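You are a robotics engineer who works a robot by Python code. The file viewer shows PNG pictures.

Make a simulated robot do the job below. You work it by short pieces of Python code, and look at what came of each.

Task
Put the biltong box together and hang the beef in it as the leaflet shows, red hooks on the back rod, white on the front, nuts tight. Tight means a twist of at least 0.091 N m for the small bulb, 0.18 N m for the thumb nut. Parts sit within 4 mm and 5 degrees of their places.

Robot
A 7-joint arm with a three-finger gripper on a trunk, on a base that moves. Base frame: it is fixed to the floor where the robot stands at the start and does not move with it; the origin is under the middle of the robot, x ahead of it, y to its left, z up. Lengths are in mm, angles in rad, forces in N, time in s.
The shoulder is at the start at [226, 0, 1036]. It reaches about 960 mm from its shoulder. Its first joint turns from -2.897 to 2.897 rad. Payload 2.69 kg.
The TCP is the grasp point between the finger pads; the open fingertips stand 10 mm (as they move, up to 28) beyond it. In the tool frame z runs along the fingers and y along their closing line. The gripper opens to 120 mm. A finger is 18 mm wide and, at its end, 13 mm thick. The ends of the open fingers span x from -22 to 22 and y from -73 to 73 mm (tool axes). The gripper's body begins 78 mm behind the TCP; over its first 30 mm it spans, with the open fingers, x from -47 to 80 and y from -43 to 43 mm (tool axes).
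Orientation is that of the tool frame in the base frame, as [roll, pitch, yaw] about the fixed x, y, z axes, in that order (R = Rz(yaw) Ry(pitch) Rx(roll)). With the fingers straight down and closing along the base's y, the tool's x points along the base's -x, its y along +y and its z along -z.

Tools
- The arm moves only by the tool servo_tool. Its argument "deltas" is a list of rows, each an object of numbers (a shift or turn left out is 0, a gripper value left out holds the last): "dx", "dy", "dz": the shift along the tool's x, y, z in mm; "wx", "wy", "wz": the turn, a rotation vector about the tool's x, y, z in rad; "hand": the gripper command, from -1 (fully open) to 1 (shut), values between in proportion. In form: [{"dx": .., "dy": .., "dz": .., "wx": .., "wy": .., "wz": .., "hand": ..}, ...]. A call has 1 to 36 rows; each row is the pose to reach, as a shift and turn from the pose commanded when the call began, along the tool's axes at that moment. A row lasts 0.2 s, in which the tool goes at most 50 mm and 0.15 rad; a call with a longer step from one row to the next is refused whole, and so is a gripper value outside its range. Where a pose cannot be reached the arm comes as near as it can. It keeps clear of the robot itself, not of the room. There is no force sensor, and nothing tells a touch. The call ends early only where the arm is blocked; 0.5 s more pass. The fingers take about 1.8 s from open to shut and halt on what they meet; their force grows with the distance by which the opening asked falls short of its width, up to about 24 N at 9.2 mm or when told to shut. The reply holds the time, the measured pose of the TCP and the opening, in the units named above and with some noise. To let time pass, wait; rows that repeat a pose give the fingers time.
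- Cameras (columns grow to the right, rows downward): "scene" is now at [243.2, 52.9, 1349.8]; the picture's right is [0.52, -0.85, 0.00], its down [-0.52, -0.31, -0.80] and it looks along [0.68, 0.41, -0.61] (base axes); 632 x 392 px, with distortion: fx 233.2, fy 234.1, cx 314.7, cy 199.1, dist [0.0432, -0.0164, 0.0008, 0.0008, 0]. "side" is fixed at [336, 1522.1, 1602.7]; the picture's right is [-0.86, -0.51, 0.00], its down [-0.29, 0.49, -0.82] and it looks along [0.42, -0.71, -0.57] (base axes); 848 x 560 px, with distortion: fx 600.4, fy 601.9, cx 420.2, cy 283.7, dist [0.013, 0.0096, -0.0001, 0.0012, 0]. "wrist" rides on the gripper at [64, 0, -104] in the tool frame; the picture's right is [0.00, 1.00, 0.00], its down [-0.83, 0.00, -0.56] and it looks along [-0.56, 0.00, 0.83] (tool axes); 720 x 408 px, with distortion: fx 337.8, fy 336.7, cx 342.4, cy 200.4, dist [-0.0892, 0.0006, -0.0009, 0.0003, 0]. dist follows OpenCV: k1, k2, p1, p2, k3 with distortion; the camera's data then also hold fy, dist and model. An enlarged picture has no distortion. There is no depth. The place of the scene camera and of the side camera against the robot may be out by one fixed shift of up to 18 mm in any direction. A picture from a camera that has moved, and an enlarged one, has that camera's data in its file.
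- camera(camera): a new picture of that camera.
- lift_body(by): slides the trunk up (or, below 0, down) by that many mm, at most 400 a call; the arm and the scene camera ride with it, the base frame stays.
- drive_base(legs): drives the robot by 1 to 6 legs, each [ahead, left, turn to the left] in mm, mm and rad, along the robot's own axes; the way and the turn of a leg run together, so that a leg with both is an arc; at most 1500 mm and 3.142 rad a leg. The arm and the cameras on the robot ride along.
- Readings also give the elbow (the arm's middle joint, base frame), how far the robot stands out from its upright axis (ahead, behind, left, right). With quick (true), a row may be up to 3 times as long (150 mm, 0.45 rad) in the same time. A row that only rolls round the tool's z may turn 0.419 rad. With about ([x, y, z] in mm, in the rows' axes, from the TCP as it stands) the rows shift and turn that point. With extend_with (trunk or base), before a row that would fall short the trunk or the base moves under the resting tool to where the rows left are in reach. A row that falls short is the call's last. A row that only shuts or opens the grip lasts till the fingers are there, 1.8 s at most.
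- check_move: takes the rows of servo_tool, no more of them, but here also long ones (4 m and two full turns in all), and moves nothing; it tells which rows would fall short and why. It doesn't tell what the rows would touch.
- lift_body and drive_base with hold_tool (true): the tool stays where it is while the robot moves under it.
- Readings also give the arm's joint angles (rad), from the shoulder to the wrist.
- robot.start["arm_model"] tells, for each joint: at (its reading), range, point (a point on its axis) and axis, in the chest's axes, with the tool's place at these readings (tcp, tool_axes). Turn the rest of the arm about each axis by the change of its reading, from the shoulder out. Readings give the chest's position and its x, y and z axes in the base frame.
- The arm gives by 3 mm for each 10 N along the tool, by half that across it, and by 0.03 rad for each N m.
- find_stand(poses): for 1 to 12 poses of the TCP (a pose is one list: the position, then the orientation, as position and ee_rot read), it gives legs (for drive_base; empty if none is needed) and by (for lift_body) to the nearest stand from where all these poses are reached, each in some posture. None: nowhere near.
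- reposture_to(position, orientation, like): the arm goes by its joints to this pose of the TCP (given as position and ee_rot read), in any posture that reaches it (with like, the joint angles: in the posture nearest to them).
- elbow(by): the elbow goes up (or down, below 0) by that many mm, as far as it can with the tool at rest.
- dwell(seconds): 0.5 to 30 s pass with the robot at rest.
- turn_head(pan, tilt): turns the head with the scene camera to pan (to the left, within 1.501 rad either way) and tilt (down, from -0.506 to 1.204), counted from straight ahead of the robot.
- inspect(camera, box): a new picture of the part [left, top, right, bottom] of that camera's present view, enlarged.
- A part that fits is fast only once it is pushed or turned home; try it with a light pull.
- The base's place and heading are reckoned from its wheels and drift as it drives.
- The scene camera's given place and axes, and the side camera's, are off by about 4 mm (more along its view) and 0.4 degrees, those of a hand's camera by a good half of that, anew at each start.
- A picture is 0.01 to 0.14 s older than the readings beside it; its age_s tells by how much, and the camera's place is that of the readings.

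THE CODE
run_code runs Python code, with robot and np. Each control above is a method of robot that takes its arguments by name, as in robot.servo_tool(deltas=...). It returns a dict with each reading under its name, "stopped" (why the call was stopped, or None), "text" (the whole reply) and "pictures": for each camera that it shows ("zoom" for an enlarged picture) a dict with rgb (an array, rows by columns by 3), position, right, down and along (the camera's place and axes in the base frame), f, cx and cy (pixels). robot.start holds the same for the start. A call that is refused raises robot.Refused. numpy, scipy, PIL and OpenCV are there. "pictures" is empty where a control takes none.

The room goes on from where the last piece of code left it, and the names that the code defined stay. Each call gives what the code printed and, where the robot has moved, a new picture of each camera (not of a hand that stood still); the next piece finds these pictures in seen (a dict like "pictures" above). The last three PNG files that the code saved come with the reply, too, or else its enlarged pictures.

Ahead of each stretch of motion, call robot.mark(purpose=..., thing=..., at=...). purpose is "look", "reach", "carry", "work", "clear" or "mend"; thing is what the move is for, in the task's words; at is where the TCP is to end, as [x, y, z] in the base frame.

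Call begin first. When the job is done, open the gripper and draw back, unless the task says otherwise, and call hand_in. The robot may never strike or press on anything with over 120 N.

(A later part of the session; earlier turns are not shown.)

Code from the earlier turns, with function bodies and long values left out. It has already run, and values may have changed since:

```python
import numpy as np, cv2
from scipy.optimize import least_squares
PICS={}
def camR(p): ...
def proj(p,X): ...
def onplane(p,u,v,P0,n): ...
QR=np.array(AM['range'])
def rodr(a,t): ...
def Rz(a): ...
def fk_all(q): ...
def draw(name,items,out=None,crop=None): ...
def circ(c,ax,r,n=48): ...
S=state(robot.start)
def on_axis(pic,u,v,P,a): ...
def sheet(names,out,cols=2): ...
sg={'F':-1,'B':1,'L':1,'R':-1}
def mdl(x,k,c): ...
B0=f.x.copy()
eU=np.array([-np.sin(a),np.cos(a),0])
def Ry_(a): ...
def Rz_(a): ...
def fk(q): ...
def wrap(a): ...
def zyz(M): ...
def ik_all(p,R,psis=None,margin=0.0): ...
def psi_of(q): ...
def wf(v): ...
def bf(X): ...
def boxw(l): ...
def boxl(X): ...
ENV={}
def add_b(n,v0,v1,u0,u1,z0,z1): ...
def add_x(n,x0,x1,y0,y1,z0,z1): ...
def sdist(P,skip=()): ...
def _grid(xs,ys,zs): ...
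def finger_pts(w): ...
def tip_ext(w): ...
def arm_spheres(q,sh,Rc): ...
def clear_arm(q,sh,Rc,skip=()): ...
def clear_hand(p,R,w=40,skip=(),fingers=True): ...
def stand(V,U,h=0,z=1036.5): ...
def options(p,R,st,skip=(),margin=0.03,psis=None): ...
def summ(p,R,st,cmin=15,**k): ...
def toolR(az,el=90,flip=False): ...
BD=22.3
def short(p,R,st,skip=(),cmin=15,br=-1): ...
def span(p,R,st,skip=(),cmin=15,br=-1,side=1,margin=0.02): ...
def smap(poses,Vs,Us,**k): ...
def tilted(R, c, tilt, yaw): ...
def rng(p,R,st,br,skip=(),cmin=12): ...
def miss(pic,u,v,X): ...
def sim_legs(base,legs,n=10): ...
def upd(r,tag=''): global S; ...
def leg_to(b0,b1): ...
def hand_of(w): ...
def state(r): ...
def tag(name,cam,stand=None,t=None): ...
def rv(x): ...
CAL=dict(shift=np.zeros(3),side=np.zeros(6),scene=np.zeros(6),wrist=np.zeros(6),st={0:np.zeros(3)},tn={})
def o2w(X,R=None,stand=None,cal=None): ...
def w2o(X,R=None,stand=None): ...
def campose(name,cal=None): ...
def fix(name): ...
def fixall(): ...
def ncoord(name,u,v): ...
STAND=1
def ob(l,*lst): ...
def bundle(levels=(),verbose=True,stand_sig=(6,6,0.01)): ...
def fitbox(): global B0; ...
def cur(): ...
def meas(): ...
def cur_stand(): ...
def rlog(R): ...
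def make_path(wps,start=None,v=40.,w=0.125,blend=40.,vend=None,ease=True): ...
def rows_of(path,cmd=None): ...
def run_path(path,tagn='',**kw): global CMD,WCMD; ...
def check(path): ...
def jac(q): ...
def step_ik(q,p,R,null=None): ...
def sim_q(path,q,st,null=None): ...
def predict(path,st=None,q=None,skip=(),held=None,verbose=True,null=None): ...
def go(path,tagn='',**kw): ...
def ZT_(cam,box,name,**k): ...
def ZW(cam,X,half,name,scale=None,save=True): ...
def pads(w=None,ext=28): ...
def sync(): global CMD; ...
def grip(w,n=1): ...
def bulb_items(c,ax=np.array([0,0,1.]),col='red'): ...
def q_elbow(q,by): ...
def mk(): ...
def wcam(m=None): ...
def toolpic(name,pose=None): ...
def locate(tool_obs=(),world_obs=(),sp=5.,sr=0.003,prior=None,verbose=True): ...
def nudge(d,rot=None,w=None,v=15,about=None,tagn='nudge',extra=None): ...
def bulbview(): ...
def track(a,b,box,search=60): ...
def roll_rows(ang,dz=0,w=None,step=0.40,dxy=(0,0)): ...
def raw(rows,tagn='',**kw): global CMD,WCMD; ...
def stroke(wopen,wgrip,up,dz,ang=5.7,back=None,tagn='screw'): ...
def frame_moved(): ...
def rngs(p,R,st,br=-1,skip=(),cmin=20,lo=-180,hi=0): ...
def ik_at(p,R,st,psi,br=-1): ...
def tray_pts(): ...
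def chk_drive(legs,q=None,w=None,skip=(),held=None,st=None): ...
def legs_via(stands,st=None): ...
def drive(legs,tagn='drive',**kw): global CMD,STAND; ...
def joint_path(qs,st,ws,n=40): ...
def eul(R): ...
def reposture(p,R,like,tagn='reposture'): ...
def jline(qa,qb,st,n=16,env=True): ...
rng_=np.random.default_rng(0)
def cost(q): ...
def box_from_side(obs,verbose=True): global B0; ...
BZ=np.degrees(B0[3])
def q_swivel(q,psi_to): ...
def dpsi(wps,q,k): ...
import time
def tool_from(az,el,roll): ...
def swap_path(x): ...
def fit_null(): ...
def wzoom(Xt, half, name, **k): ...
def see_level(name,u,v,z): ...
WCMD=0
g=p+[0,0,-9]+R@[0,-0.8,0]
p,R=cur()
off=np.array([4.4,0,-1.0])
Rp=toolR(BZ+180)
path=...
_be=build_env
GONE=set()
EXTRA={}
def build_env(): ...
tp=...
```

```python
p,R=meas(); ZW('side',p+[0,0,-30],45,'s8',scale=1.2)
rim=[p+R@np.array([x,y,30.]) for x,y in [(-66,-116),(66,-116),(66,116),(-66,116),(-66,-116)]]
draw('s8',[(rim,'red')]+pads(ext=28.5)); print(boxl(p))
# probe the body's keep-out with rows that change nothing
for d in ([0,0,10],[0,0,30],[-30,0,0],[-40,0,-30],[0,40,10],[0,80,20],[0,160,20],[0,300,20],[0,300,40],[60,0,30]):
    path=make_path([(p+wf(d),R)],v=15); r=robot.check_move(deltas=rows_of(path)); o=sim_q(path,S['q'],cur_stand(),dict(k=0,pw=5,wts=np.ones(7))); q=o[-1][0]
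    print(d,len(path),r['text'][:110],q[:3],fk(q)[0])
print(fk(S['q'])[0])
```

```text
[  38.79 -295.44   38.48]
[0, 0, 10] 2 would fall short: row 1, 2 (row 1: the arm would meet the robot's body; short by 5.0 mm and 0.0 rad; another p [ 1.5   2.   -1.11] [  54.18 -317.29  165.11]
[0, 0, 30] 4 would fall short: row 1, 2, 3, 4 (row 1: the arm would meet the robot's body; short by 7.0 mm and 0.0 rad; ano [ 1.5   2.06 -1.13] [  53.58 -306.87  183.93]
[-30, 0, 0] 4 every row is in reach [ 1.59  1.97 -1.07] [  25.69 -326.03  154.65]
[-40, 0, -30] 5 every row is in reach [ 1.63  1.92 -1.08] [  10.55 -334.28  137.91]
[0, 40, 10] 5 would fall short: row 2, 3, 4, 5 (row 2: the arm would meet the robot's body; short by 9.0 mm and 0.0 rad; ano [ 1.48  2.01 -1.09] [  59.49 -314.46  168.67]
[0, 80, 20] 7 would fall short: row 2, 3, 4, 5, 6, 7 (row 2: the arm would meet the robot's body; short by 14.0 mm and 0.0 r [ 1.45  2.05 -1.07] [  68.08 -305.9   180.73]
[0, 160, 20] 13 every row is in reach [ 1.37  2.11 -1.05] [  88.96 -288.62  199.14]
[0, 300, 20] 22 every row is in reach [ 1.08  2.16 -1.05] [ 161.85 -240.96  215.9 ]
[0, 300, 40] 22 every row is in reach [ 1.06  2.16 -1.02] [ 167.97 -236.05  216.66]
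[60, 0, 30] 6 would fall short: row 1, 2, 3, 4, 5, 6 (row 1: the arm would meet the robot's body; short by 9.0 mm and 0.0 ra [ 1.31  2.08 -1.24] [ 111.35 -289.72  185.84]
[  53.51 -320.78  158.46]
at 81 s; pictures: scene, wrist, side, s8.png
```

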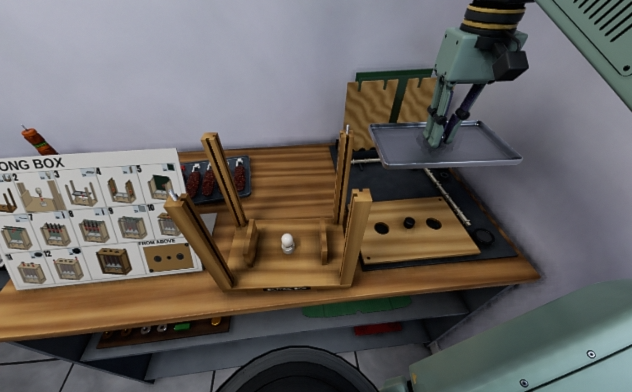

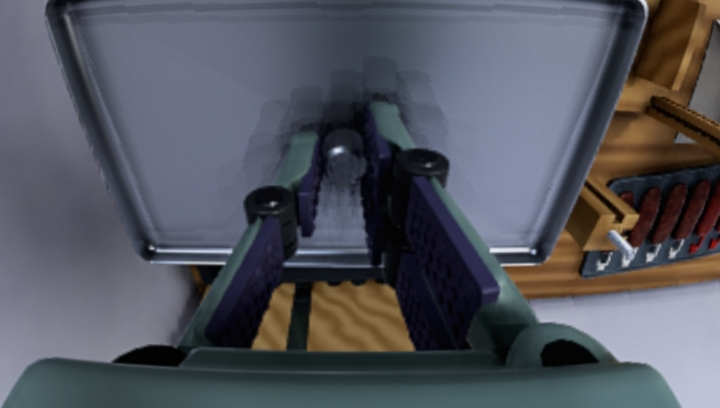

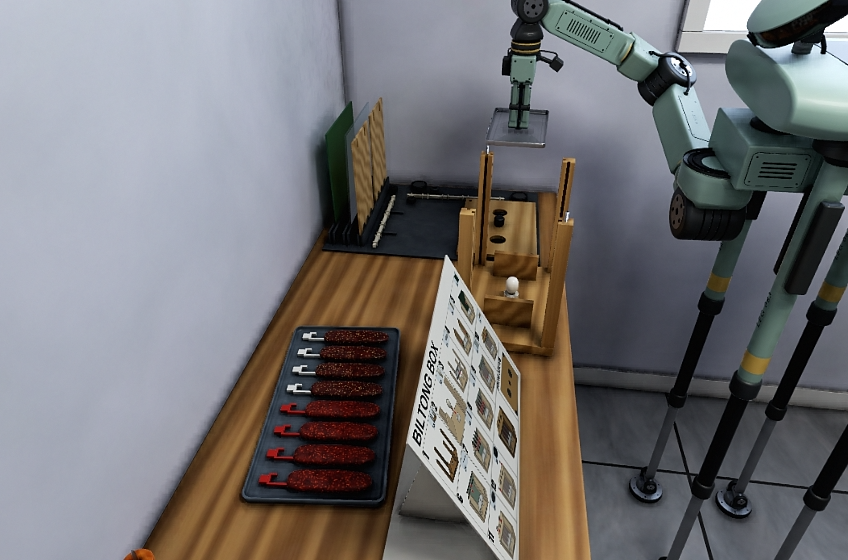

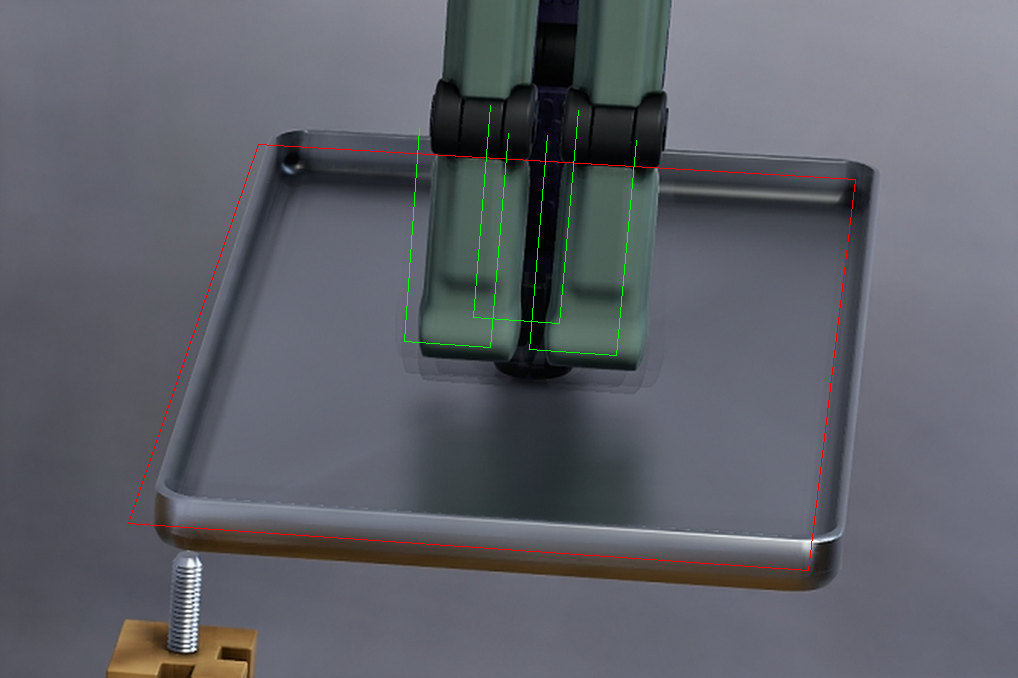

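```python
def chk(path):
    ok=True; p0=None
    r=robot.check_move(deltas=rows_of(path[:36])); ok='every row' in r['text']
    if not ok: print('  check:',r['text'][:330])
    return ok
off=np.array([4.6,0.6,0]); p,R=cur()
path=make_path([(boxw([0,-280,34])+off,Rp),(boxw([0,-200,40])+off,Rp),(boxw([0,0,42])+off,None),(boxw([0,0,-215.5+38+20])+off,None)],blend=18,v=40)
predict(path,held=tp,skip=('bench',))
if chk(path): go(path,'carry')
print(clear_arm(S['q'],*cur_stand()))
p,R=meas(); ZW('side',boxw([0,0,-200]),70,'s8',scale=1.3); ZW('scene',boxw([0,0,-200]),62,'c8',scale=1.8)
```

```text
rows 15 arm 31 fore/postFR @14 | hand 51 finger/postBR @4 | held 3 postBR @1 | lim 0.04 j6 @0  psi [-89, -85, -82, -80, -80, -84, -85, -85] -85 q [ 1.1   1.79 -1.3   2.23  1.91 -1.64  1.24]
carry t=84.7 stop=None p=[729.  478.5 926.2] w=17.0 q=[ 1.12  1.85 -1.33  2.24  1.94 -1.58  1.22] psi=-81 base=[199.9, 234.9, 0.39] chestz=1038
    joints allow a turn about the tool's z of [1.92, -4.189]
   err [-1.02 -0.95 -0.92] [-0.56 -3.35 -0.49]
(np.float64(38.22546099494161), 'fore/postFR')
at 85 s; pictures: scene, wrist, side, s8.png, c8.png
```

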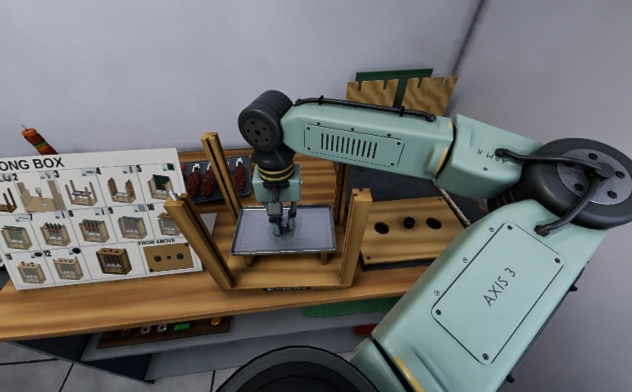

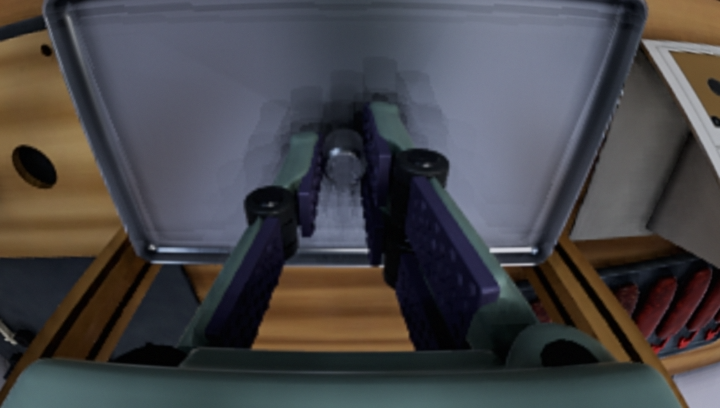

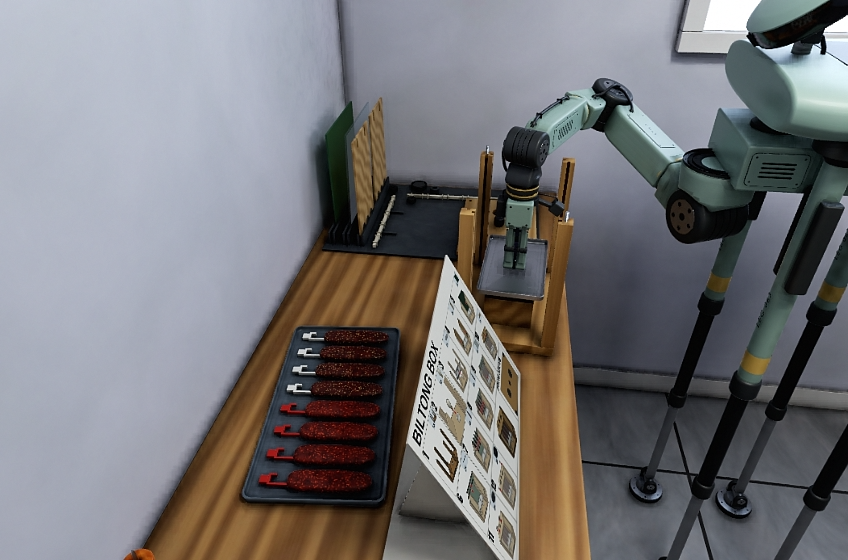

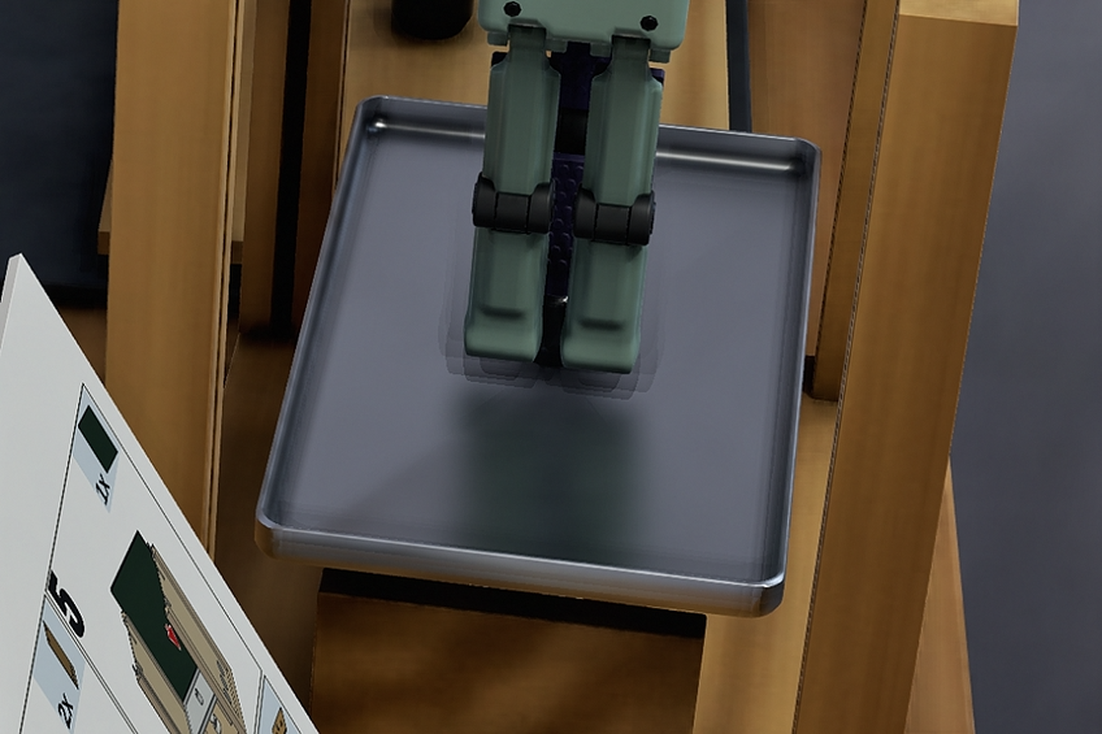

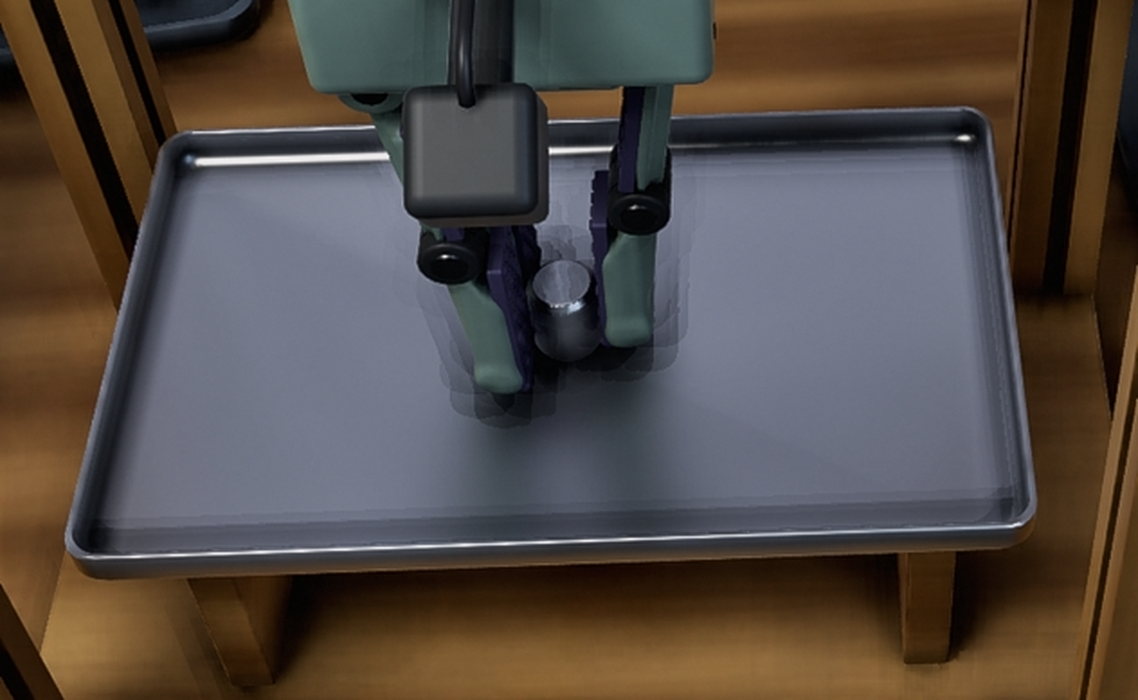

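```python
lib12=r'''
def pnp(name,pts,sp=(5,5,1.5),sr=(0.002,0.002,0.008),also=(),setstand=False):
    """correct a scene picture's pose from known world points"""
    fix(name); p=PICS[name]; o0=np.array(p['position']); R0=camR(p)
    def setp(n,x,o,R): q=PICS[n]; q['position']=o+x[:3]; q['right'],q['down'],q['along']=(rv(x[3:])@R).T
    names=[name]+list(also); base={}
    for n in names: fix(n); base[n]=(np.array(PICS[n]['position']),camR(PICS[n]))
    def res(x):
        for n in names: setp(n,x,*base[n])
        r=[x[:3]/sp,x[3:]/sr]
        for t in pts:
            n=t[3] if len(t)>3 else name; r.append((proj(n,t[0])[0]-t[1:3])/1.5)
        return np.concatenate(r)
    f=least_squares(res,np.zeros(6),x_scale=[1,1,1,.002,.002,.002]); res(f.x)
    print('  pnp',f.x[:3],f.x[3:]*1000,'res px',np.abs(f.fun[6:]*1.5).max().round(1))
    if setstand: CAL['st'][STAND]=CAL['st'][STAND]+f.x[[0,1,5]]
    return f.x
def line_res(name,A,B,u,v):
    a,b=proj(name,[A,B]); d=(b-a)/np.linalg.norm(b-a); return float((u-a[0])*d[1]-(v-a[1])*d[0])
'''
open('lib12.py','w').write(lib12); exec(lib12)
pnp('c8',[(boxw([-50,96,-279]),228,684),(boxw([-50,84,-279]),277,682),(boxw([-50,-84,-279]),906,662),(boxw([-50,-96,-279]),951,660),(boxw([74,-124,-279]),1013,293),(boxw([74,-150,-279]),1096,293)])
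E={'back':[('s8',350,125),('s8',262,495),('c8',200,131),('c8',950,108)],'front':[('s8',820,170),('s8',786,555),('c8',110,558),('c8',990,530)],'left':[('s8',300,535),('s8',740,585),('c8',155,170),('c8',72,515)],'right':[('s8',400,98),('s8',785,136),('c8',993,140),('c8',1034,485)]}
def tray_fit(E,x0):
    def res(x):
        cx,cy,z,th,a,b=x; c=lambda i,j: boxw(Rz(th)@[i*a,j*b,0]+[cx,cy,z]); ends=dict(back=(c(1,-1),c(1,1)),front=(c(-1,-1),c(-1,1)),left=(c(-1,1),c(1,1)),right=(c(-1,-1),c(1,-1)))
        return [line_res(n,*ends[k],u,v) for k in E for n,u,v in E[k]]
    f=least_squares(res,x0); print('tray centre',f.x[:3],'yaw %.2f'%np.degrees(f.x[3]),'half',f.x[4:],'res',np.abs(f.fun).max().round(1)); return f.x
x=tray_fit(E,[0,0,-185,0,66,116])
print('bottom edge',boxl(onplane('s8',500,587,boxw([0,x[1]+x[5]-1,0]),Rz(B0[3])[:,1])),boxl(onplane('c8',560,566,boxw([x[0]-x[4]+1,0,0]),Rz(B0[3])[:,0])))
```

```text
pnp [-3.03  1.98 -1.41] [-0.61 -0.45  0.72] res px 2.9
tray centre [  -0.68    0.4  -185.33] yaw 0.30 half [ 66.76 112.6 ] res 3.8
bottom edge [   2.49  112.   -195.08] [ -66.44   -0.32 -197.29]
at 85 s; pictures: none, as the robot has not moved
```

```python
p,R=cur(); g=p+Rz(B0[3])@[0.7,-0.4,-20]
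path=make_path([(g,R)],v=12)+[(g,R,0),(g,R,0)]
go(path,'set')
robot.mark(purpose='clear',thing='drip tray',at=w2o(g+[0,0,30]).tolist())
go([(g,R,36),(g+[0,0,12],R,36),(g+[0,0,30],R,36)],'clear')
ZW('side',boxw([0,0,-200]),70,'s8',scale=1.3); draw('s8',[([boxw([x,y,-204.5]) for x,y in [(-66.7,-112.6),(66.7,-112.6),(66.7,112.6),(-66.7,112.6),(-66.7,-112.6)]],'red')])
EXTRA['tray']=(-67,67,-113,113,-215.5,-204); EXTRA['knob']=(-9,9,-9,9,-215,-190); build_env()
S1=np.array([1253.2,-119.2,1064.5]); S2=np.array([1254.2,-308.7,1064.5]); GR=np.array([1330,-213.7,1064.5]); CL=np.array([1281.6,-214,1064.5])
RACK=BD+0.45
for n,c,azs in (('s1',S1,(-90,90)),('s2',S2,(-90,))):
  for az in azs:
    print(n,az)
    for V in (630,600,570,540):
        print(V,' | '.join(f'{U} '+rngs(wf(c),toolR(RACK+az,38),stand(V,U),cmin=15,skip=('s1',) if n=='s2' else ()) for U in (100,50,0,-50,-110)))
```

```text
set t=85.8 stop=None p=[729.8 477.4 907. ] w=17.0 q=[ 1.12  1.83 -1.38  2.25  1.89 -1.55  1.22] psi=-81 base=[199.9, 234.9, 0.39] chestz=1038
    joints allow a turn about the tool's z of [1.92, -4.189]
   err [-1.01 -1.89 -0.12] [ 0.39 -3.03 -0.49]
clear t=87.3 stop=None p=[730.9 479.  936.5] w=35.5 q=[ 1.12  1.87 -1.31  2.22  1.96 -1.59  1.21] psi=-81 base=[199.9, 234.9, 0.39] chestz=1037
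    joints allow a turn about the tool's z of [1.571, -4.189]
   err [ 0.09 -0.29 -0.62] [ 0.39 -3.03 -0.49]
s1 -90
630 100 . | 50 . | 0 . | -50 . | -110 .
600 100 . | 50 . | 0 -60:-50 | -50 -55:-40 | -110 -45:-30
570 100 . | 50 . | 0 . | -50 -65:-35 | -110 .
540 100 . | 50 . | 0 . | -50 . | -110 .
s1 90
630 100 . | 50 . | 0 -120:-75,-35:-35 | -50 -140:-75,-35:-30 | -110 -150:-75
600 100 . | 50 . | 0 . | -50 . | -110 -150:-75,-35:-35
570 100 . | 50 . | 0 . | -50 . | -110 .
540 100 . | 50 . | 0 . | -50 . | -110 .
s2 -90
630 100 . | 50 . | 0 -90:-50 | -50 -180:-180,-75:-55 | -110 -65:-55
600 100 . | 50 . | 0 -160:-145,-115:-40 | -50 -180:-170,-90:-45 | -110 -180:-180,-75:-45
570 100 . | 50 . | 0 -155:-35 | -50 -180:-35 | -110 -180:-160,-95:-35
540 100 . | 50 . | 0 . | -50 . | -110 .
at 87 s; pictures: scene, wrist, side, s8.png
```

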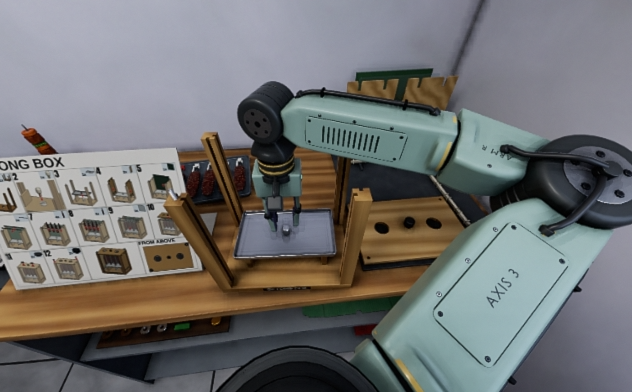

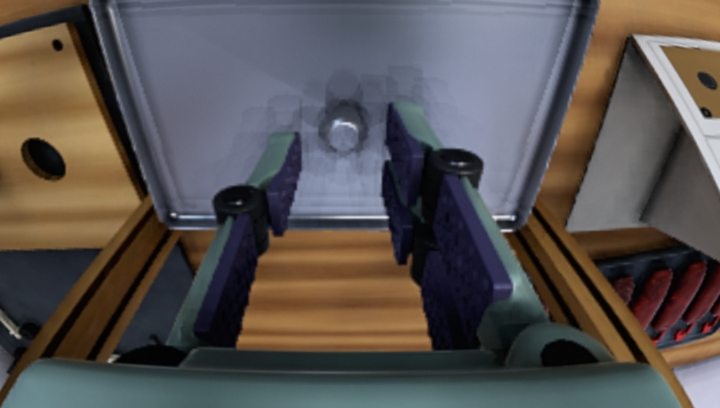

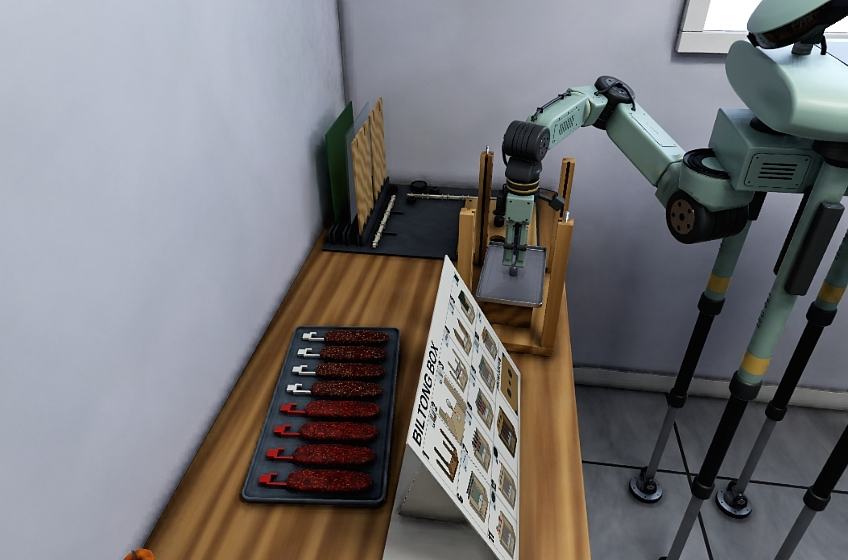

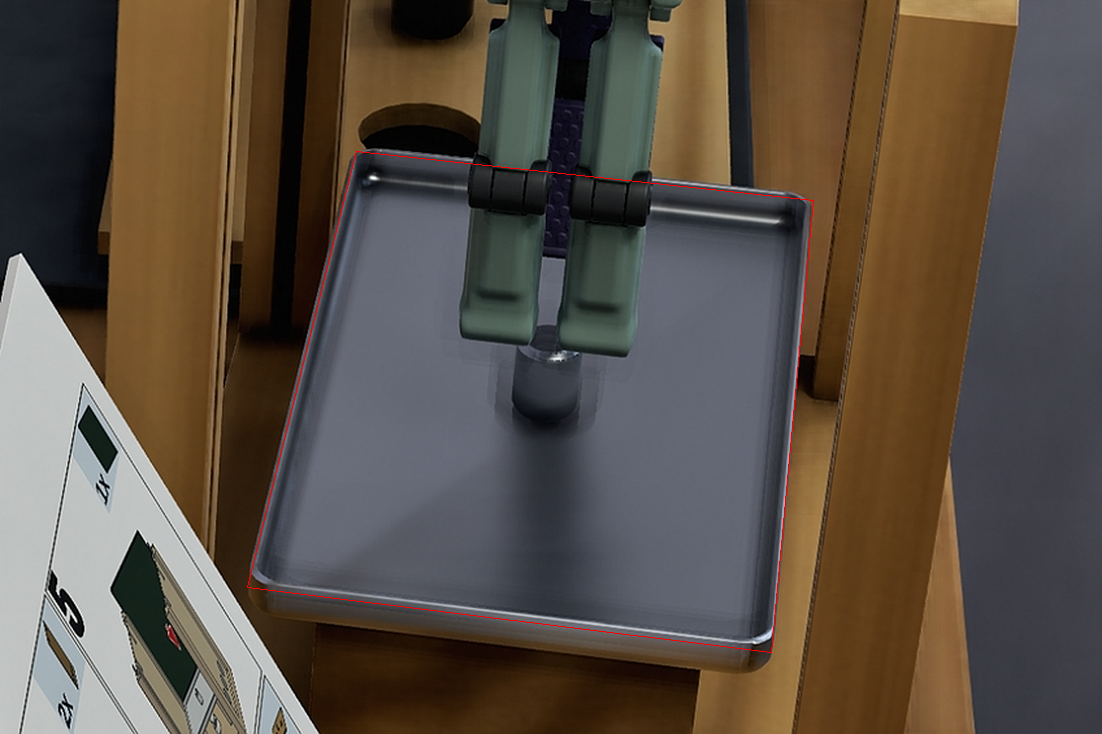

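```python
def body_ok(q):
    E=fk(q)[0]; return E[2]<140 or E[0]>70+ (E[2]-140)*0.8
def rng2(p,R,st,cmin=15,skip=()):
    o=[x for x in options(p,R,st,skip,0.02,psis=np.radians(np.arange(-180,1,5))) if x[1][5]<0 and body_ok(x[1]) and x[1][1]>0]
    if not o: return '.'
    a=[int(round(np.degrees(x[0]))) for x in o]; bad=[int(round(np.degrees(x[0]))) for x in o if x[3]<=cmin]
    return '%d:%d'%(min(a),max(a))+('(x%d:%d)'%(min(bad),max(bad)) if bad else '')
for V in (620,600,580):
    print('s1 -90',V,' | '.join(f'{U} '+rng2(wf(S1),toolR(RACK-90,38),stand(V,U)) for U in (50,0,-50,-110)))
for n,c in (('R',[0,-137]),('L',[0,137])):
    print(n)
    for V in (500,440,380,320,260):
        print(V,' | '.join(f'{U} '+rng2(boxw([*c,290]),toolR(BZ,38),stand(V,U))+' / '+rng2(boxw([*c,0]),toolR(BZ,38),stand(V,U)) for U in ((-100,0,100,200,300) if n=='R' else (100,200,300,400,500))))
```

```text
s1 -90 620 50 -65:-55(x-65:-55) | 0 -60:-50 | -50 -50:-50 | -110 -45:-45
s1 -90 600 50 -70:-45(x-70:-45) | 0 -60:-45(x-45:-45) | -50 -55:-40 | -110 -45:-30
s1 -90 580 50 -180:-35(x-180:-35) | 0 -70:-30(x-70:-30) | -50 -60:-30 | -110 -55:-35
R
500 -100 . / -80:-65 | 0 . / . | 100 . / . | 200 . / -145:-80 | 300 . / -155:-85
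440 -100 . / -90:-65 | 0 . / -105:-75 | 100 -115:-110 / -125:-85 | 200 -135:-130 / -145:-85 | 300 -145:-140 / -155:-85
380 -100 . / -100:-70 | 0 -105:-105 / -110:-70 | 100 -120:-105 / -130:-85 | 200 -135:-115 / -145:-85 | 300 -150:-125 / -160:-85
320 -100 . / -110:-70 | 0 -110:-105 / -120:-70 | 100 -125:-105 / -135:-80 | 200 -140:-105 / -150:-85 | 300 -140:-115 / -155:-85
260 -100 -120:-105 / -125:-70 | 0 -125:-105 / -135:-70 | 100 -140:-105 / -150:-70 | 200 -155:-105 / -160:-80 | 300 -180:-180 / -150:-80
L
500 100 . / -75:-65 | 200 . / -85:-65(x-85:-85) | 300 . / . | 400 . / . | 500 -140:-140 / -145:-85
440 100 . / -85:-70 | 200 . / -95:-65(x-95:-90) | 300 . / -110:-75 | 400 -120:-115 / -130:-85 | 500 -140:-130 / -145:-85
380 100 . / -95:-70(x-95:-90) | 200 . / -105:-70(x-105:-105) | 300 -110:-105 / -120:-70 | 400 -125:-105 / -135:-85 | 500 -140:-115 / -150:-85
320 100 -105:-105 / -110:-70(x-110:-110) | 200 -110:-105 / -115:-70 | 300 -120:-105 / -130:-70 | 400 -135:-105 / -145:-80 | 500 -150:-105 / -160:-85
260 100 -180:-110 / -180:-65 | 200 -130:-105 / -135:-70 | 300 -135:-105 / -145:-70 | 400 -150:-105 / -160:-70 | 500 -145:-110 / -160:-80
at 87 s; pictures: none, as the robot has not moved
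```

```python
AL=38
def seq(steps,q=None,st=None,skip=(),held=None,k=0.35,verbose=True):
    """steps: ('m',waypoints,{opts}) or ('d',stands) or ('h',held,skip)"""
    q=S['q'] if q is None else q; st=st or cur_stand(); w=WCMD; worst=1e9; N=0
    for s in steps:
        if s[0]=='h': held=s[1]; skip=s[2]; continue
        E,W,p,R,_,_=fk(q); s0=(st[1]@p+st[0],st[1]@R)
        if s[0]=='m':
            path=make_path(s[1],start=s0,**(s[2] if len(s)>2 else {})); N+=len(path)
            o=sim_q(path,q,st,dict(k=k,pw=5,wts=np.ones(7))); nb=sum(not body_ok(x[0]) for x in o)
            q=predict(path,st,q,skip=skip,held=held,null=dict(k=k,pw=5,wts=np.ones(7)),verbose=verbose)
            if nb and verbose: print('   body keep-out on',nb,'rows')
            w=path[-1][2]
        else: st=chk_drive(legs_via(s[1],st),q=q,w=w,skip=skip,held=held,st=st)
    return q,st
def panel_pts(half,al=AL,depth=0):
    # outline of a held panel in the tool frame (top edge centre at the TCP)
    R=toolR(0,al); P=[[x,0,z] for x in np.linspace(-half,half,9) for z in np.linspace(depth,depth-279,12) if abs(abs(x)-half)<1 or z<depth-278]
    return np.array(P)@R
PS=panel_pts(79); PB=panel_pts(129)
for az,stp in ((-90,(598,-50)),(90,(620,-80))):
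    Rg=toolR(RACK+az,AL); g=wf(S1); sgn=-1 if az<0 else 1
    print('== az',az)
    A=wf([1090,-90 if az<0 else 20,1170])
    for k in (0.35,):
      q,st_=seq([('m',[(boxw([0,0,-40]),None),(boxw([0,-137,30]),None),(boxw([30,-260,50]),toolR(BD+180+sgn*-20)),(A,toolR(RACK+az,55),20)],dict(blend=50)),
        ('d',[stp]),('m',[(g+[0,0,50],Rg,14),(g,Rg)]),('h',PS,('s1','rack')),
        ('m',[(g+[0,0,50],Rg),(g+wf([-60,0,70]),Rg),(wf([1060,-170,1200]),toolR(BZ+az*0.4,AL))]),('h',PS,('s1',)),
        ('d',[(360,-70),(340,100)]),('m',[(boxw([0,-200,300]),toolR(BZ,AL)),(boxw([0,-137,290]),None)]),('h',None,('s1',)),('m',[(boxw([0,-137,0]),None)])],k=k)
```

```text
== az -90
  rows 23 arm 60 fore/postFR @0 | hand 40 finger/knob @0  | lim 0.00 j2 @13 SHORT 24 @17 psi [-82, -87, -93, -91, -80, -74, -71, -72] -73 q [ 0.69  2.15 -1.61  0.89  1.41 -1.99 -1.54]
   body keep-out on 6 rows
  drive: arm 57 upper/postFR @2 | hand 92 finger/s2 @9  | base 47 end shoulder [598. -50.] 0.0
  rows 8 arm 50 upper/postFR @6 | hand 4 finger/s1 @7  | lim 0.00 j6 @1  psi [-73, -69, -66, -62, -59, -59, -59, -61] -61 q [ 0.23  2.01 -1.94  0.84  1.29 -2.01 -1.25]
  rows 12 arm 49 upper/postFR @0 | hand 1 finger/clear @0 | held 25 clear @0 | lim 0.00 j2 @2 SHORT 41 @4 psi [-59, -53, -63, -69, -73, -78] -80 q [ 1.25  2.06 -0.94  2.02  1.37 -1.86 -1.69]
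  drive: arm 39 elbow/wallR @9 | hand 109 finger/postFR @19 | held 4 postFR @19 | base 62 end shoulder [340. 100.] 0.0
  rows 9 arm 207 elbow/wallR @1 | hand 127 finger/postFR @0 | held 3 postFR @0 | lim 0.04 j2 @8  psi [-82, -86, -92, -97, -103, -107, -107, -105, -104] -104 q [ 1.04  2.12 -0.69  1.47  1.5  -1.73 -2.46]
  rows 9 arm 123 wrist/postFR @8 | hand 15 hand/postFR @8  | lim 0.10 j2 @0  psi [-105, -105, -104, -103, -102, -101, -100, -99, -98] -98 q [ 1.28  1.69 -1.03  2.24  1.21 -1.46 -2.1 ]
== az 90
  rows 22 arm 53 upper/postFR @21 | hand 41 finger/knob @0  | lim 0.00 j6 @12 SHORT 2 @21 psi [-82, -87, -92, -89, -85, -81, -76, -58] -58 q [ 0.61  2.13 -2.04  0.38  2.86 -2.01  1.58]
   body keep-out on 5 rows
  drive: arm 43 upper/postFR @2 | hand 76 finger/s1 @9  | base 25 end shoulder [620. -80.] 0.0
  rows 6 arm 69 wrist/wallR @0 | hand 1 finger/clear @5  | lim 0.05 j6 @0  psi [-68, -79, -89, -96, -101, -105] -105 q [ 0.71  1.71 -1.24  0.76  2.35 -1.74  1.86]
  rows 13 arm -33 elbow/wallR @9 | hand -6 finger/clear @0 | held 25 clear @0 | lim 0.00 j7 @12  psi [-108, -113, -115, -114, -110, -97, -81] -81 q [ 1.78  2.06 -0.98  1.96  2.39 -0.95  3.  ]
   body keep-out on 2 rows
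  drive: arm -2 elbow/wallR @0 | hand 94 finger/postFR @19 | held 18 postFR @19 | base 51 end shoulder [340. 100.] 0.0
  rows 9 arm 126 upper/postFR @5 | hand 115 finger/postFR @0 | held 5 studBR @8 | lim 0.00 j2 @0 SHORT 179 @4 psi [-74, -76, -79, -82, -88, 175, 114, 113, 111] 111 q [-0.63  2.07  0.64  1.47 -1.28 -1.92  2.39]
   body keep-out on 5 rows
  rows 9 arm 123 fore/postFL @8 | hand 15 hand/postFR @8  | lim 0.12 j6 @0  psi [108, 106, 104, 101, 99, 97, 96, 95, 94] 94 q [-0.98  1.74  1.06  2.24 -1.17 -1.54  1.95]
at 87 s; pictures: none, as the robot has not moved
```

```python
def best_margin(p,R,st,skip=(),cmin=18):
    o=[x for x in options(p,R,st,skip,-0.3,psis=np.radians(np.arange(-120,-19,3))) if x[1][5]<0 and x[1][1]>0 and x[3]>cmin]
    if not o: return -1,0
    b=max(o,key=lambda x:x[2]); return b[2],np.degrees(b[0])
for al in (30,34,38):
    res=[]
    for V in range(570,633,15):
        for U in range(-110,41,25):
            st=stand(V,U); Rg=toolR(RACK-90,al); g=wf(S1)
            m1=best_margin(g,Rg,st); p2,R2=g+[0,0,42],Rg
            Rt_=rodr(eU,-np.radians(2.5)); foot=wf([S1[0],S1[1],786+42]); m2=best_margin(foot+Rt_@(p2-foot),Rt_@Rg,st)
            res.append((round(min(m1[0],m2[0]),3),V,U,np.round(m1,2),np.round(m2,2)))
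    res.sort(key=lambda x:-x[0]); print(al,res[:3])
p,R=meas(); p=p+[-4.4,0,0]
ZW('side',p+[0,0,95],48,'g1',scale=1.2)
it=[([p+R@np.array(v) for v in [(-47,y,-108),(-47,y,-78),(80,y,-78),(80,y,-108)]],c) for y,c in ((0,'red'),)]+[([p+R@np.array(v) for v in [(-27,43,-140),(-27,43,-78),(27,43,-78),(27,43,-140)]],'cyan')]
draw('g1',it)
```

```text
30 [(np.float64(0.087), 570, -35, array([  0.15, -39.  ]), array([  0.09, -45.  ])), (np.float64(0.083), 570, -60, array([  0.12, -39.  ]), array([  0.08, -42.  ])), (np.float64(0.051), 585, -35, array([  0.1, -42. ]), array([  0.05, -48.  ]))]
34 [(np.float64(0.089), 570, -35, array([  0.15, -42.  ]), array([  0.09, -48.  ])), (np.float64(0.084), 570, -60, array([  0.13, -39.  ]), array([  0.08, -45.  ])), (np.float64(0.052), 585, -110, array([  0.09, -36.  ]), array([  0.05, -39.  ]))]
38 [(np.float64(0.091), 570, -35, array([  0.14, -45.  ]), array([  0.09, -51.  ])), (np.float64(0.089), 570, -85, array([  0.12, -39.  ]), array([  0.09, -42.  ])), (np.float64(0.084), 570, -60, array([  0.15, -39.  ]), array([  0.08, -48.  ]))]
at 87 s; pictures: g1.png
```

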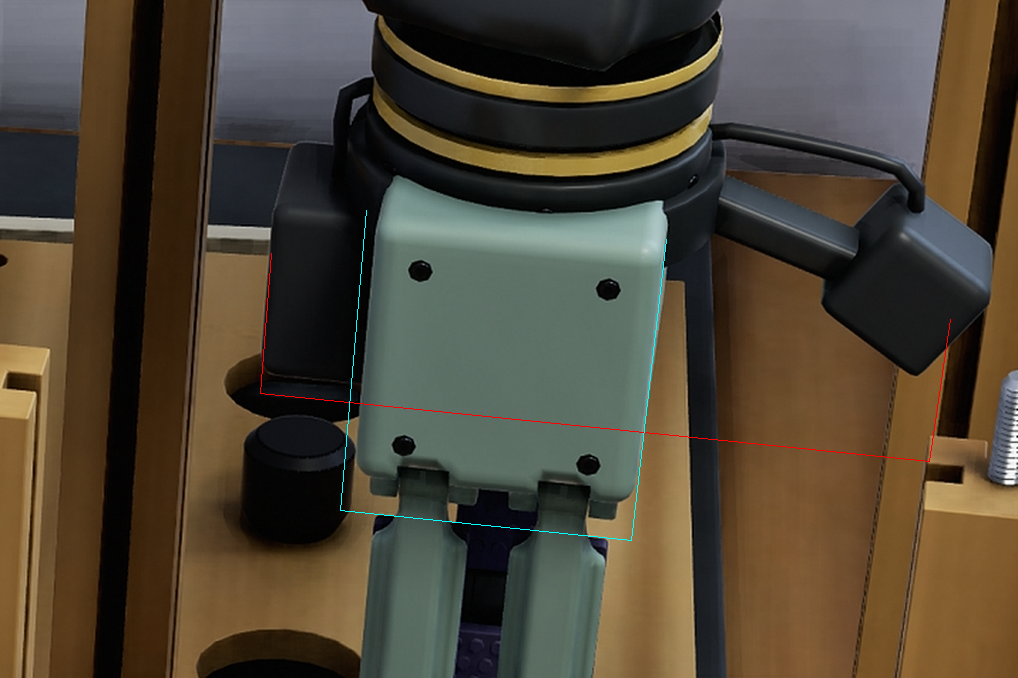

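```python
HAND=np.vstack([np.c_[_grid([-18,0,18],[-35,0,35],[-92,-115,-135]),np.full(27,8)],np.c_[_grid([-38],[-14,14],[-100,-128]),np.full(4,8)],np.c_[_grid([66,80],[-8,8],[-108,-125]),np.full(8,13)],
   [[40,0,-135,8],[0,0,-150,36],[0,0,-175,35],[0,0,-205,34]]])
AL=36; PS=panel_pts(79,AL); PB=panel_pts(129,AL)
def evalseq(steps,q=None,st=None,skip=(),held=None,k=0.35):
    """quiet version: returns cost figures"""
    q=S['q'] if q is None else q; st=st or cur_stand(); w=WCMD; out=dict(rows=0,arm=1e9,hand=1e9,held=1e9,short=0,body=0,lim=1e9)
    for s in steps:
        if s[0]=='h': held=s[1]; skip=s[2]; continue
        E,W,p,R,_,_=fk(q); s0=(st[1]@p+st[0],st[1]@R)
        if s[0]=='m':
            path=make_path(s[1],start=s0,**(s[2] if len(s)>2 else {})); out['rows']+=len(path); o=sim_q(path,q,st,dict(k=k,pw=5,wts=np.ones(7)))
            out['short']=max(out['short'],max(x[1] for x in o)); out['body']+=sum(not body_ok(x[0]) for x in o)
            if out['short']>0.5: return out
            for (p,R,wd),(qq,e,a) in zip(path,o):
                out['arm']=min(out['arm'],clear_arm(qq,*st,skip)[0]); out['hand']=min(out['hand'],clear_hand(p,R,wd,skip)[0]); out['lim']=min(out['lim'],np.minimum(qq-QR[:,0],QR[:,1]-qq).min())
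                if held is not None: out['held']=min(out['held'],sdist(held@R.T+p,skip)[1].min())
            q=o[-1][0]; w=path[-1][2]
        else:
            sh0,Rc0=st; h0=np.arctan2(Rc0[1,0],Rc0[0,0]); b=sh0-Rc0@[225.5,0,0]
            for x,y,h in sim_legs((b[0],b[1],h0),legs_via(s[1],st),6):
                Rc=Rz(h); sh=Rc@[225.5,0,0]+[x,y,sh0[2]]; L,N,p,R=arm_spheres(q,sh,Rc)
                out['arm']=min(out['arm'],clear_arm(q,sh,Rc,skip)[0]); out['hand']=min(out['hand'],clear_hand(p,R,w,skip)[0])
                if held is not None: out['held']=min(out['held'],sdist(held@R.T+p,skip)[1].min())
            st=(sh,Rc)
    out['q']=q; out['st']=st; return out
def search(make,lo,hi,secs=40,need=dict(arm=35,hand=25,held=25),top=3,limw=60,**kw):
    lo=np.array(lo,float); hi=np.array(hi,float); t0=time.time(); res=[]; n=0
    def score(o): return o['rows']+sum(max(0,need[k]-o[k]) for k in need)*1.0+5*o['body']-limw*min(o['lim'],0.1)+(1000+o['short'] if o['short']>0.5 else 0)
    while time.time()-t0<secs:
        if res and time.time()-t0>secs*0.35: x=np.clip(res[rng_.integers(min(3,len(res)))][1]+(hi-lo)*rng_.normal(size=len(lo))*0.12,lo,hi)
        else: x=lo+rng_.random(len(lo))*(hi-lo)
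        o=evalseq(make(x),**kw); res.append((score(o),x,o)); res.sort(key=lambda a:a[0]); res=res[:10]; n+=1
    for s,x,o in res[:top]: print(n,round(s,1),x.round(),{k:round(float(v),2) for k,v in o.items() if k not in('q','st')})
    return res[0][1]
Rg=toolR(RACK-90,AL); STP=(577,-45)
def lean(p,R,deg,foot):
    Q=rodr(eU,-np.radians(deg)); return foot+Q@(p-foot),Q@R
g=wf(S1); pre=lean(g+[0,0,42],Rg,2.0,wf([S1[0],S1[1],786+60]))
def mk(x): return [('m',[(boxw([0,-10,-70]),None),(boxw([x[0],-200,x[1]]),toolR(BD+180+x[2],x[3])),(wf(x[4:7]),toolR(BD+x[7],x[8]),20)],dict(blend=50,v=46,w=0.14)),('d',[STP]),('m',[(pre[0],pre[1],20)])]
def mk(x):
    R1=toolR(BD+180+x[2]); return [('m',[(boxw([0,-10,-70]),None),(boxw([x[0],-210,x[1]]),R1),(wf(x[4:7]),toolR(BD+x[7],x[8]),20)],dict(blend=50,v=46,w=0.14)),('d',[STP]),('m',[(pre[0],pre[1],20)])]
xb=search(mk,[0,-60,0,0,980,-120,1080,-90,25],[40,30,80,1,1170,80,1200,-20,70],secs=50)
```

```text
426 25.8 [  21.  -30.   52.    1. 1070.  -29. 1151.  -90.   68.] {'rows': 22.0, 'arm': 42.75, 'hand': 21.15, 'held': 1000000000.0, 'short': 0.0, 'body': 0.0, 'lim': 0.0}
426 25.8 [  20.  -17.   36.    0. 1073.  -35. 1143.  -90.   63.] {'rows': 22.0, 'arm': 42.76, 'hand': 21.15, 'held': 1000000000.0, 'short': 0.01, 'body': 0.0, 'lim': 0.0}
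426 25.8 [  20.  -23.   54.    0. 1073.  -49. 1145.  -89.   65.] {'rows': 22.0, 'arm': 42.8, 'hand': 21.15, 'held': 1000000000.0, 'short': 0.01, 'body': 0.0, 'lim': 0.0}
at 87 s; pictures: none, as the robot has not moved
```

```python
def do(steps,tagn=''):
    """run steps; every arm path is checked first"""
    for s in steps:
        if s[0]=='h': do.held,do.skip=s[1],s[2]; continue
        if s[0]=='m':
            path=make_path(s[1],**(s[2] if len(s)>2 else {})); predict(path,held=do.held,skip=do.skip)
            if predict.res['arm']<8 or not chk(path): print('NOT RUN'); return False
            if not go(path,tagn): return False
        else:
            L=legs_via(s[1]); chk_drive(L,held=do.held,skip=do.skip)
            if chk_drive.res<10: print('NOT DRIVEN'); return False
            if drive(L).get('stopped'): return False
    return True
do.held=None; do.skip=()
robot.mark(purpose='reach',thing='side panel',at=w2o(g).tolist())
ok=do(mk(xb),'reach')
```

```text
rows 16 arm 63 fore/postFR @0 | hand 23 finger/postBR @11  | lim 0.00 j6 @14  psi [-82, -87, -93, -95, -94, -86, -79, -74] -74 q [ 0.74  2.16 -1.54  1.01  1.67 -2.01 -1.36]
reach t=91.0 stop=None p=[1000.1  373.2 1151.4] w=19.7 q=[ 0.75  2.14 -1.5   1.02  1.63 -2.02 -1.36] psi=-76 base=[199.8, 234.9, 0.39] chestz=1038
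    joints allow a turn about the tool's z of [4.363, -1.571]
   err [ 0.17 -3.7   0.85] [-1.58 -2.24 -0.08]
  drive: arm 69 upper/postFR @1 | hand 105 finger/s2 @9  | base 68 end shoulder [577. -45.] 0.0
drive t=93.5 stop=None p=[1140.3  222.7 1152.1] w=19.7 q=[ 0.76  2.14 -1.5   1.03  1.63 -2.02 -1.36] psi=-76 base=[338.9, 88.9, 0.39] chestz=1039
   shoulder [ 573.46  -46.74 1038.7 ] heading 0.0
  rows 6 arm 43 upper/postFR @5 | hand 21 finger/s1 @5  | lim 0.00 j6 @0  psi [-73, -70, -66, -64, -63, -63] -63 q [ 0.14  2.   -1.94  0.64  1.17 -2.   -1.38]
reach t=95.1 stop=None p=[1196.9  359.1 1109.7] w=19.7 q=[ 0.13  2.   -1.94  0.62  1.17 -2.   -1.4 ] psi=-62 base=[339.1, 88.8, 0.39] chestz=1039
    joints allow a turn about the tool's z of [4.363, -1.571]
   err [ 1.72 -1.12  3.36] [ 3.64  4.34 -2.37]
at 95 s; pictures: scene, wrist, side
```

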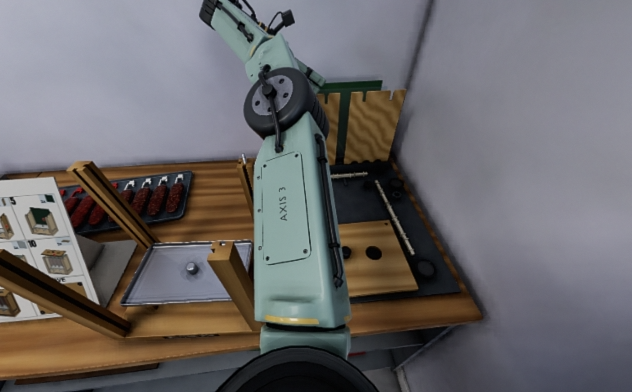

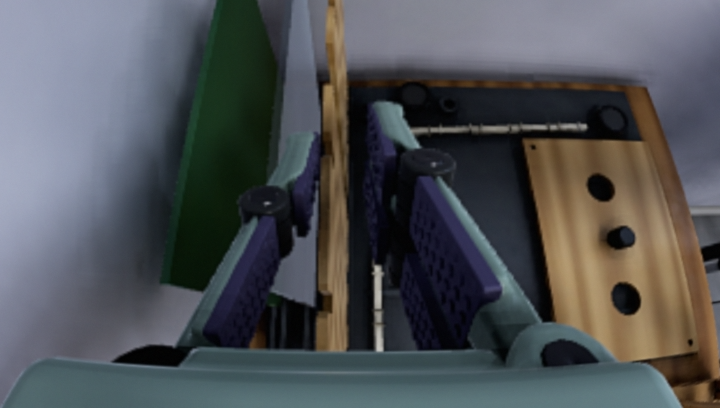

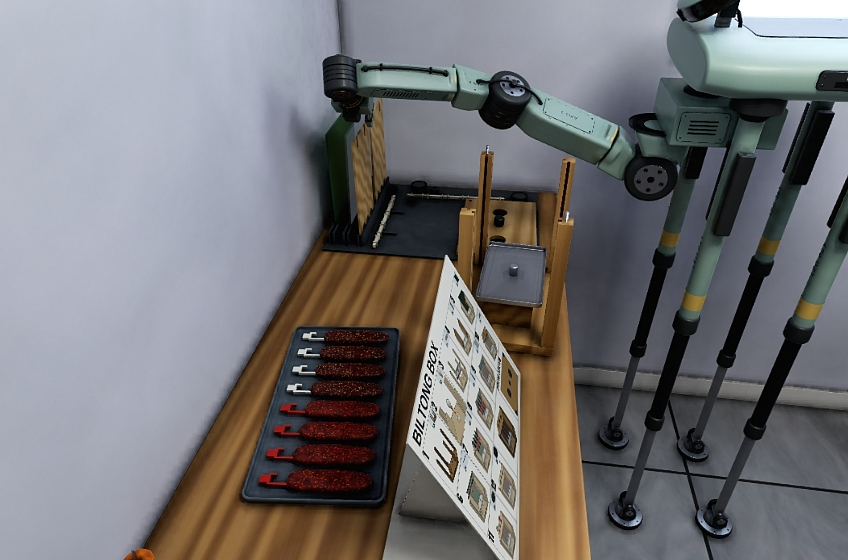

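```python
RR=Rz(np.radians(RACK))
def spt(c,s,t=0,z=0): return wf(c)+RR@[t,s,z]
def panel_top(c,half=79):
    xs=[-half,-47.7,-32.3,32.3,47.7,half]
    it=[([spt(c,a,-2),spt(c,b,-2),spt(c,b,2),spt(c,a,2),spt(c,a,-2)],'red') for a,b in zip(xs[::2],xs[1::2])]
    return it
ZT_('wrist',[200,0,500,360],'w9',scale=2.6)
hp=meas(); draw(toolpic('w9',hp),panel_top(S1)+panel_top(S2)+[([spt(CL,a,t) for a,t in [(-129,-2),(129,-2),(129,2),(-129,2)]],'cyan')],out='w9',crop=(600,0,1300,1060))
print(PICS['w9']['rgb'].shape)
```

```text
(411, 720, 3)
at 95 s; pictures: w9.png
```

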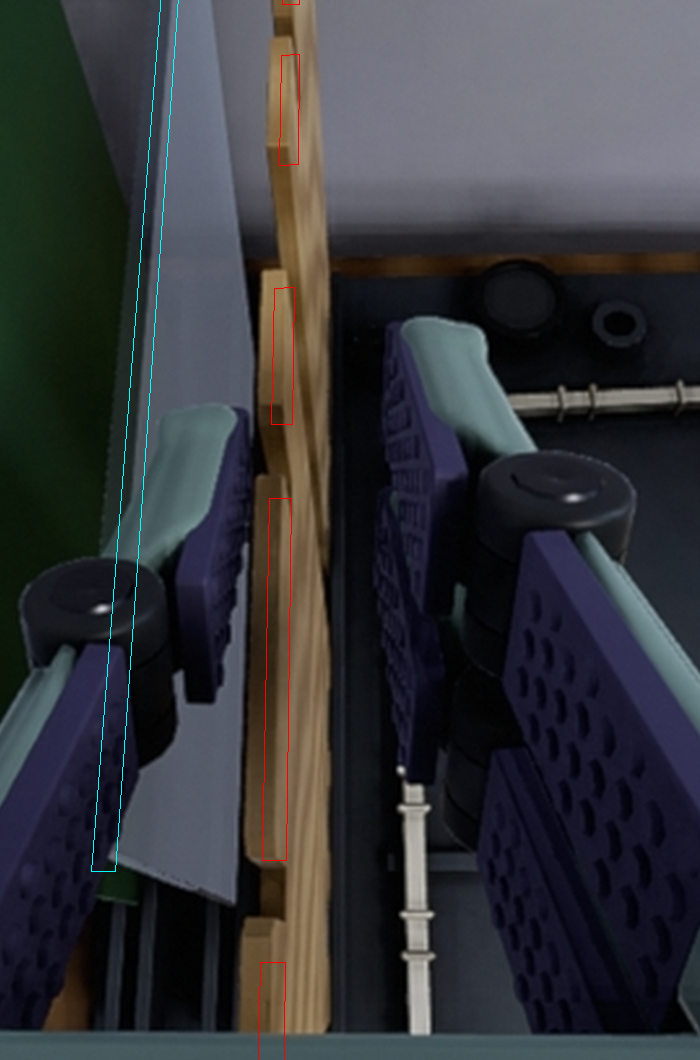

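```python
hp=locate([],[(spt(S1,-79),'w9',873,270),(spt(S1,-32.3),'w9',869,477),(spt(S1,32.3),'w9',862,860),(spt(S1,47.7),'w9',860,920),(spt(S2,79),'w9',877,147),(spt(S2,47.7),'w9',881,38)],sp=4)
def corr_target(hp,p_t,R_t):
    """command that brings the truly located hand to the target"""
    p,R=cur(); return p+(p_t-hp[0]),R_t@hp[1].T@R
gt,Rc_=corr_target(hp,g+[0,0,-1],Rg); print(bf(gt-g),rlog(Rc_@Rg.T)*1000)
p,R=cur()
path=make_path([(gt+[0,0,28],Rc_,20),(gt,Rc_,20)],v=16,blend=8)+[(gt,Rc_,20),(gt,Rc_,20)]
predict(path)
if chk(path): go(path,'down')
ZT_('wrist',[230,60,470,300],'w9',scale=1.7)
```

```text
hand off reading by [-3.29  2.38 -0.83] [ 1.71  0.78 -0.62] res [ 0.15  0.16  0.04  0.62 -0.11 -7.5  -0.15  6.18  0.42  0.41 -0.19  0.3 ]
[ 0.97 -1.76 -3.53] [-5.26 -5.06  3.22]
  rows 7 arm 28 elbow/studBR @1 | hand 1 finger/clear @4  | lim 0.00 j6 @6  psi [-64, -65, -66, -68, -68, -69, -69] -69 q [ 0.14  1.9  -1.84  0.63  1.05 -2.   -1.38]
down t=96.6 stop=None p=[1206.3  363.4 1063.4] w=19.7 q=[ 0.13  1.93 -1.94  0.62  1.14 -1.98 -1.37] psi=-64 base=[339.1, 88.7, 0.39] chestz=1039
    joints allow a turn about the tool's z of [4.363, -1.571]
   err [1.15 0.97 2.43] [ 4.62 -2.56 -4.35]
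at 97 s; pictures: scene, wrist, side, w9.png
```

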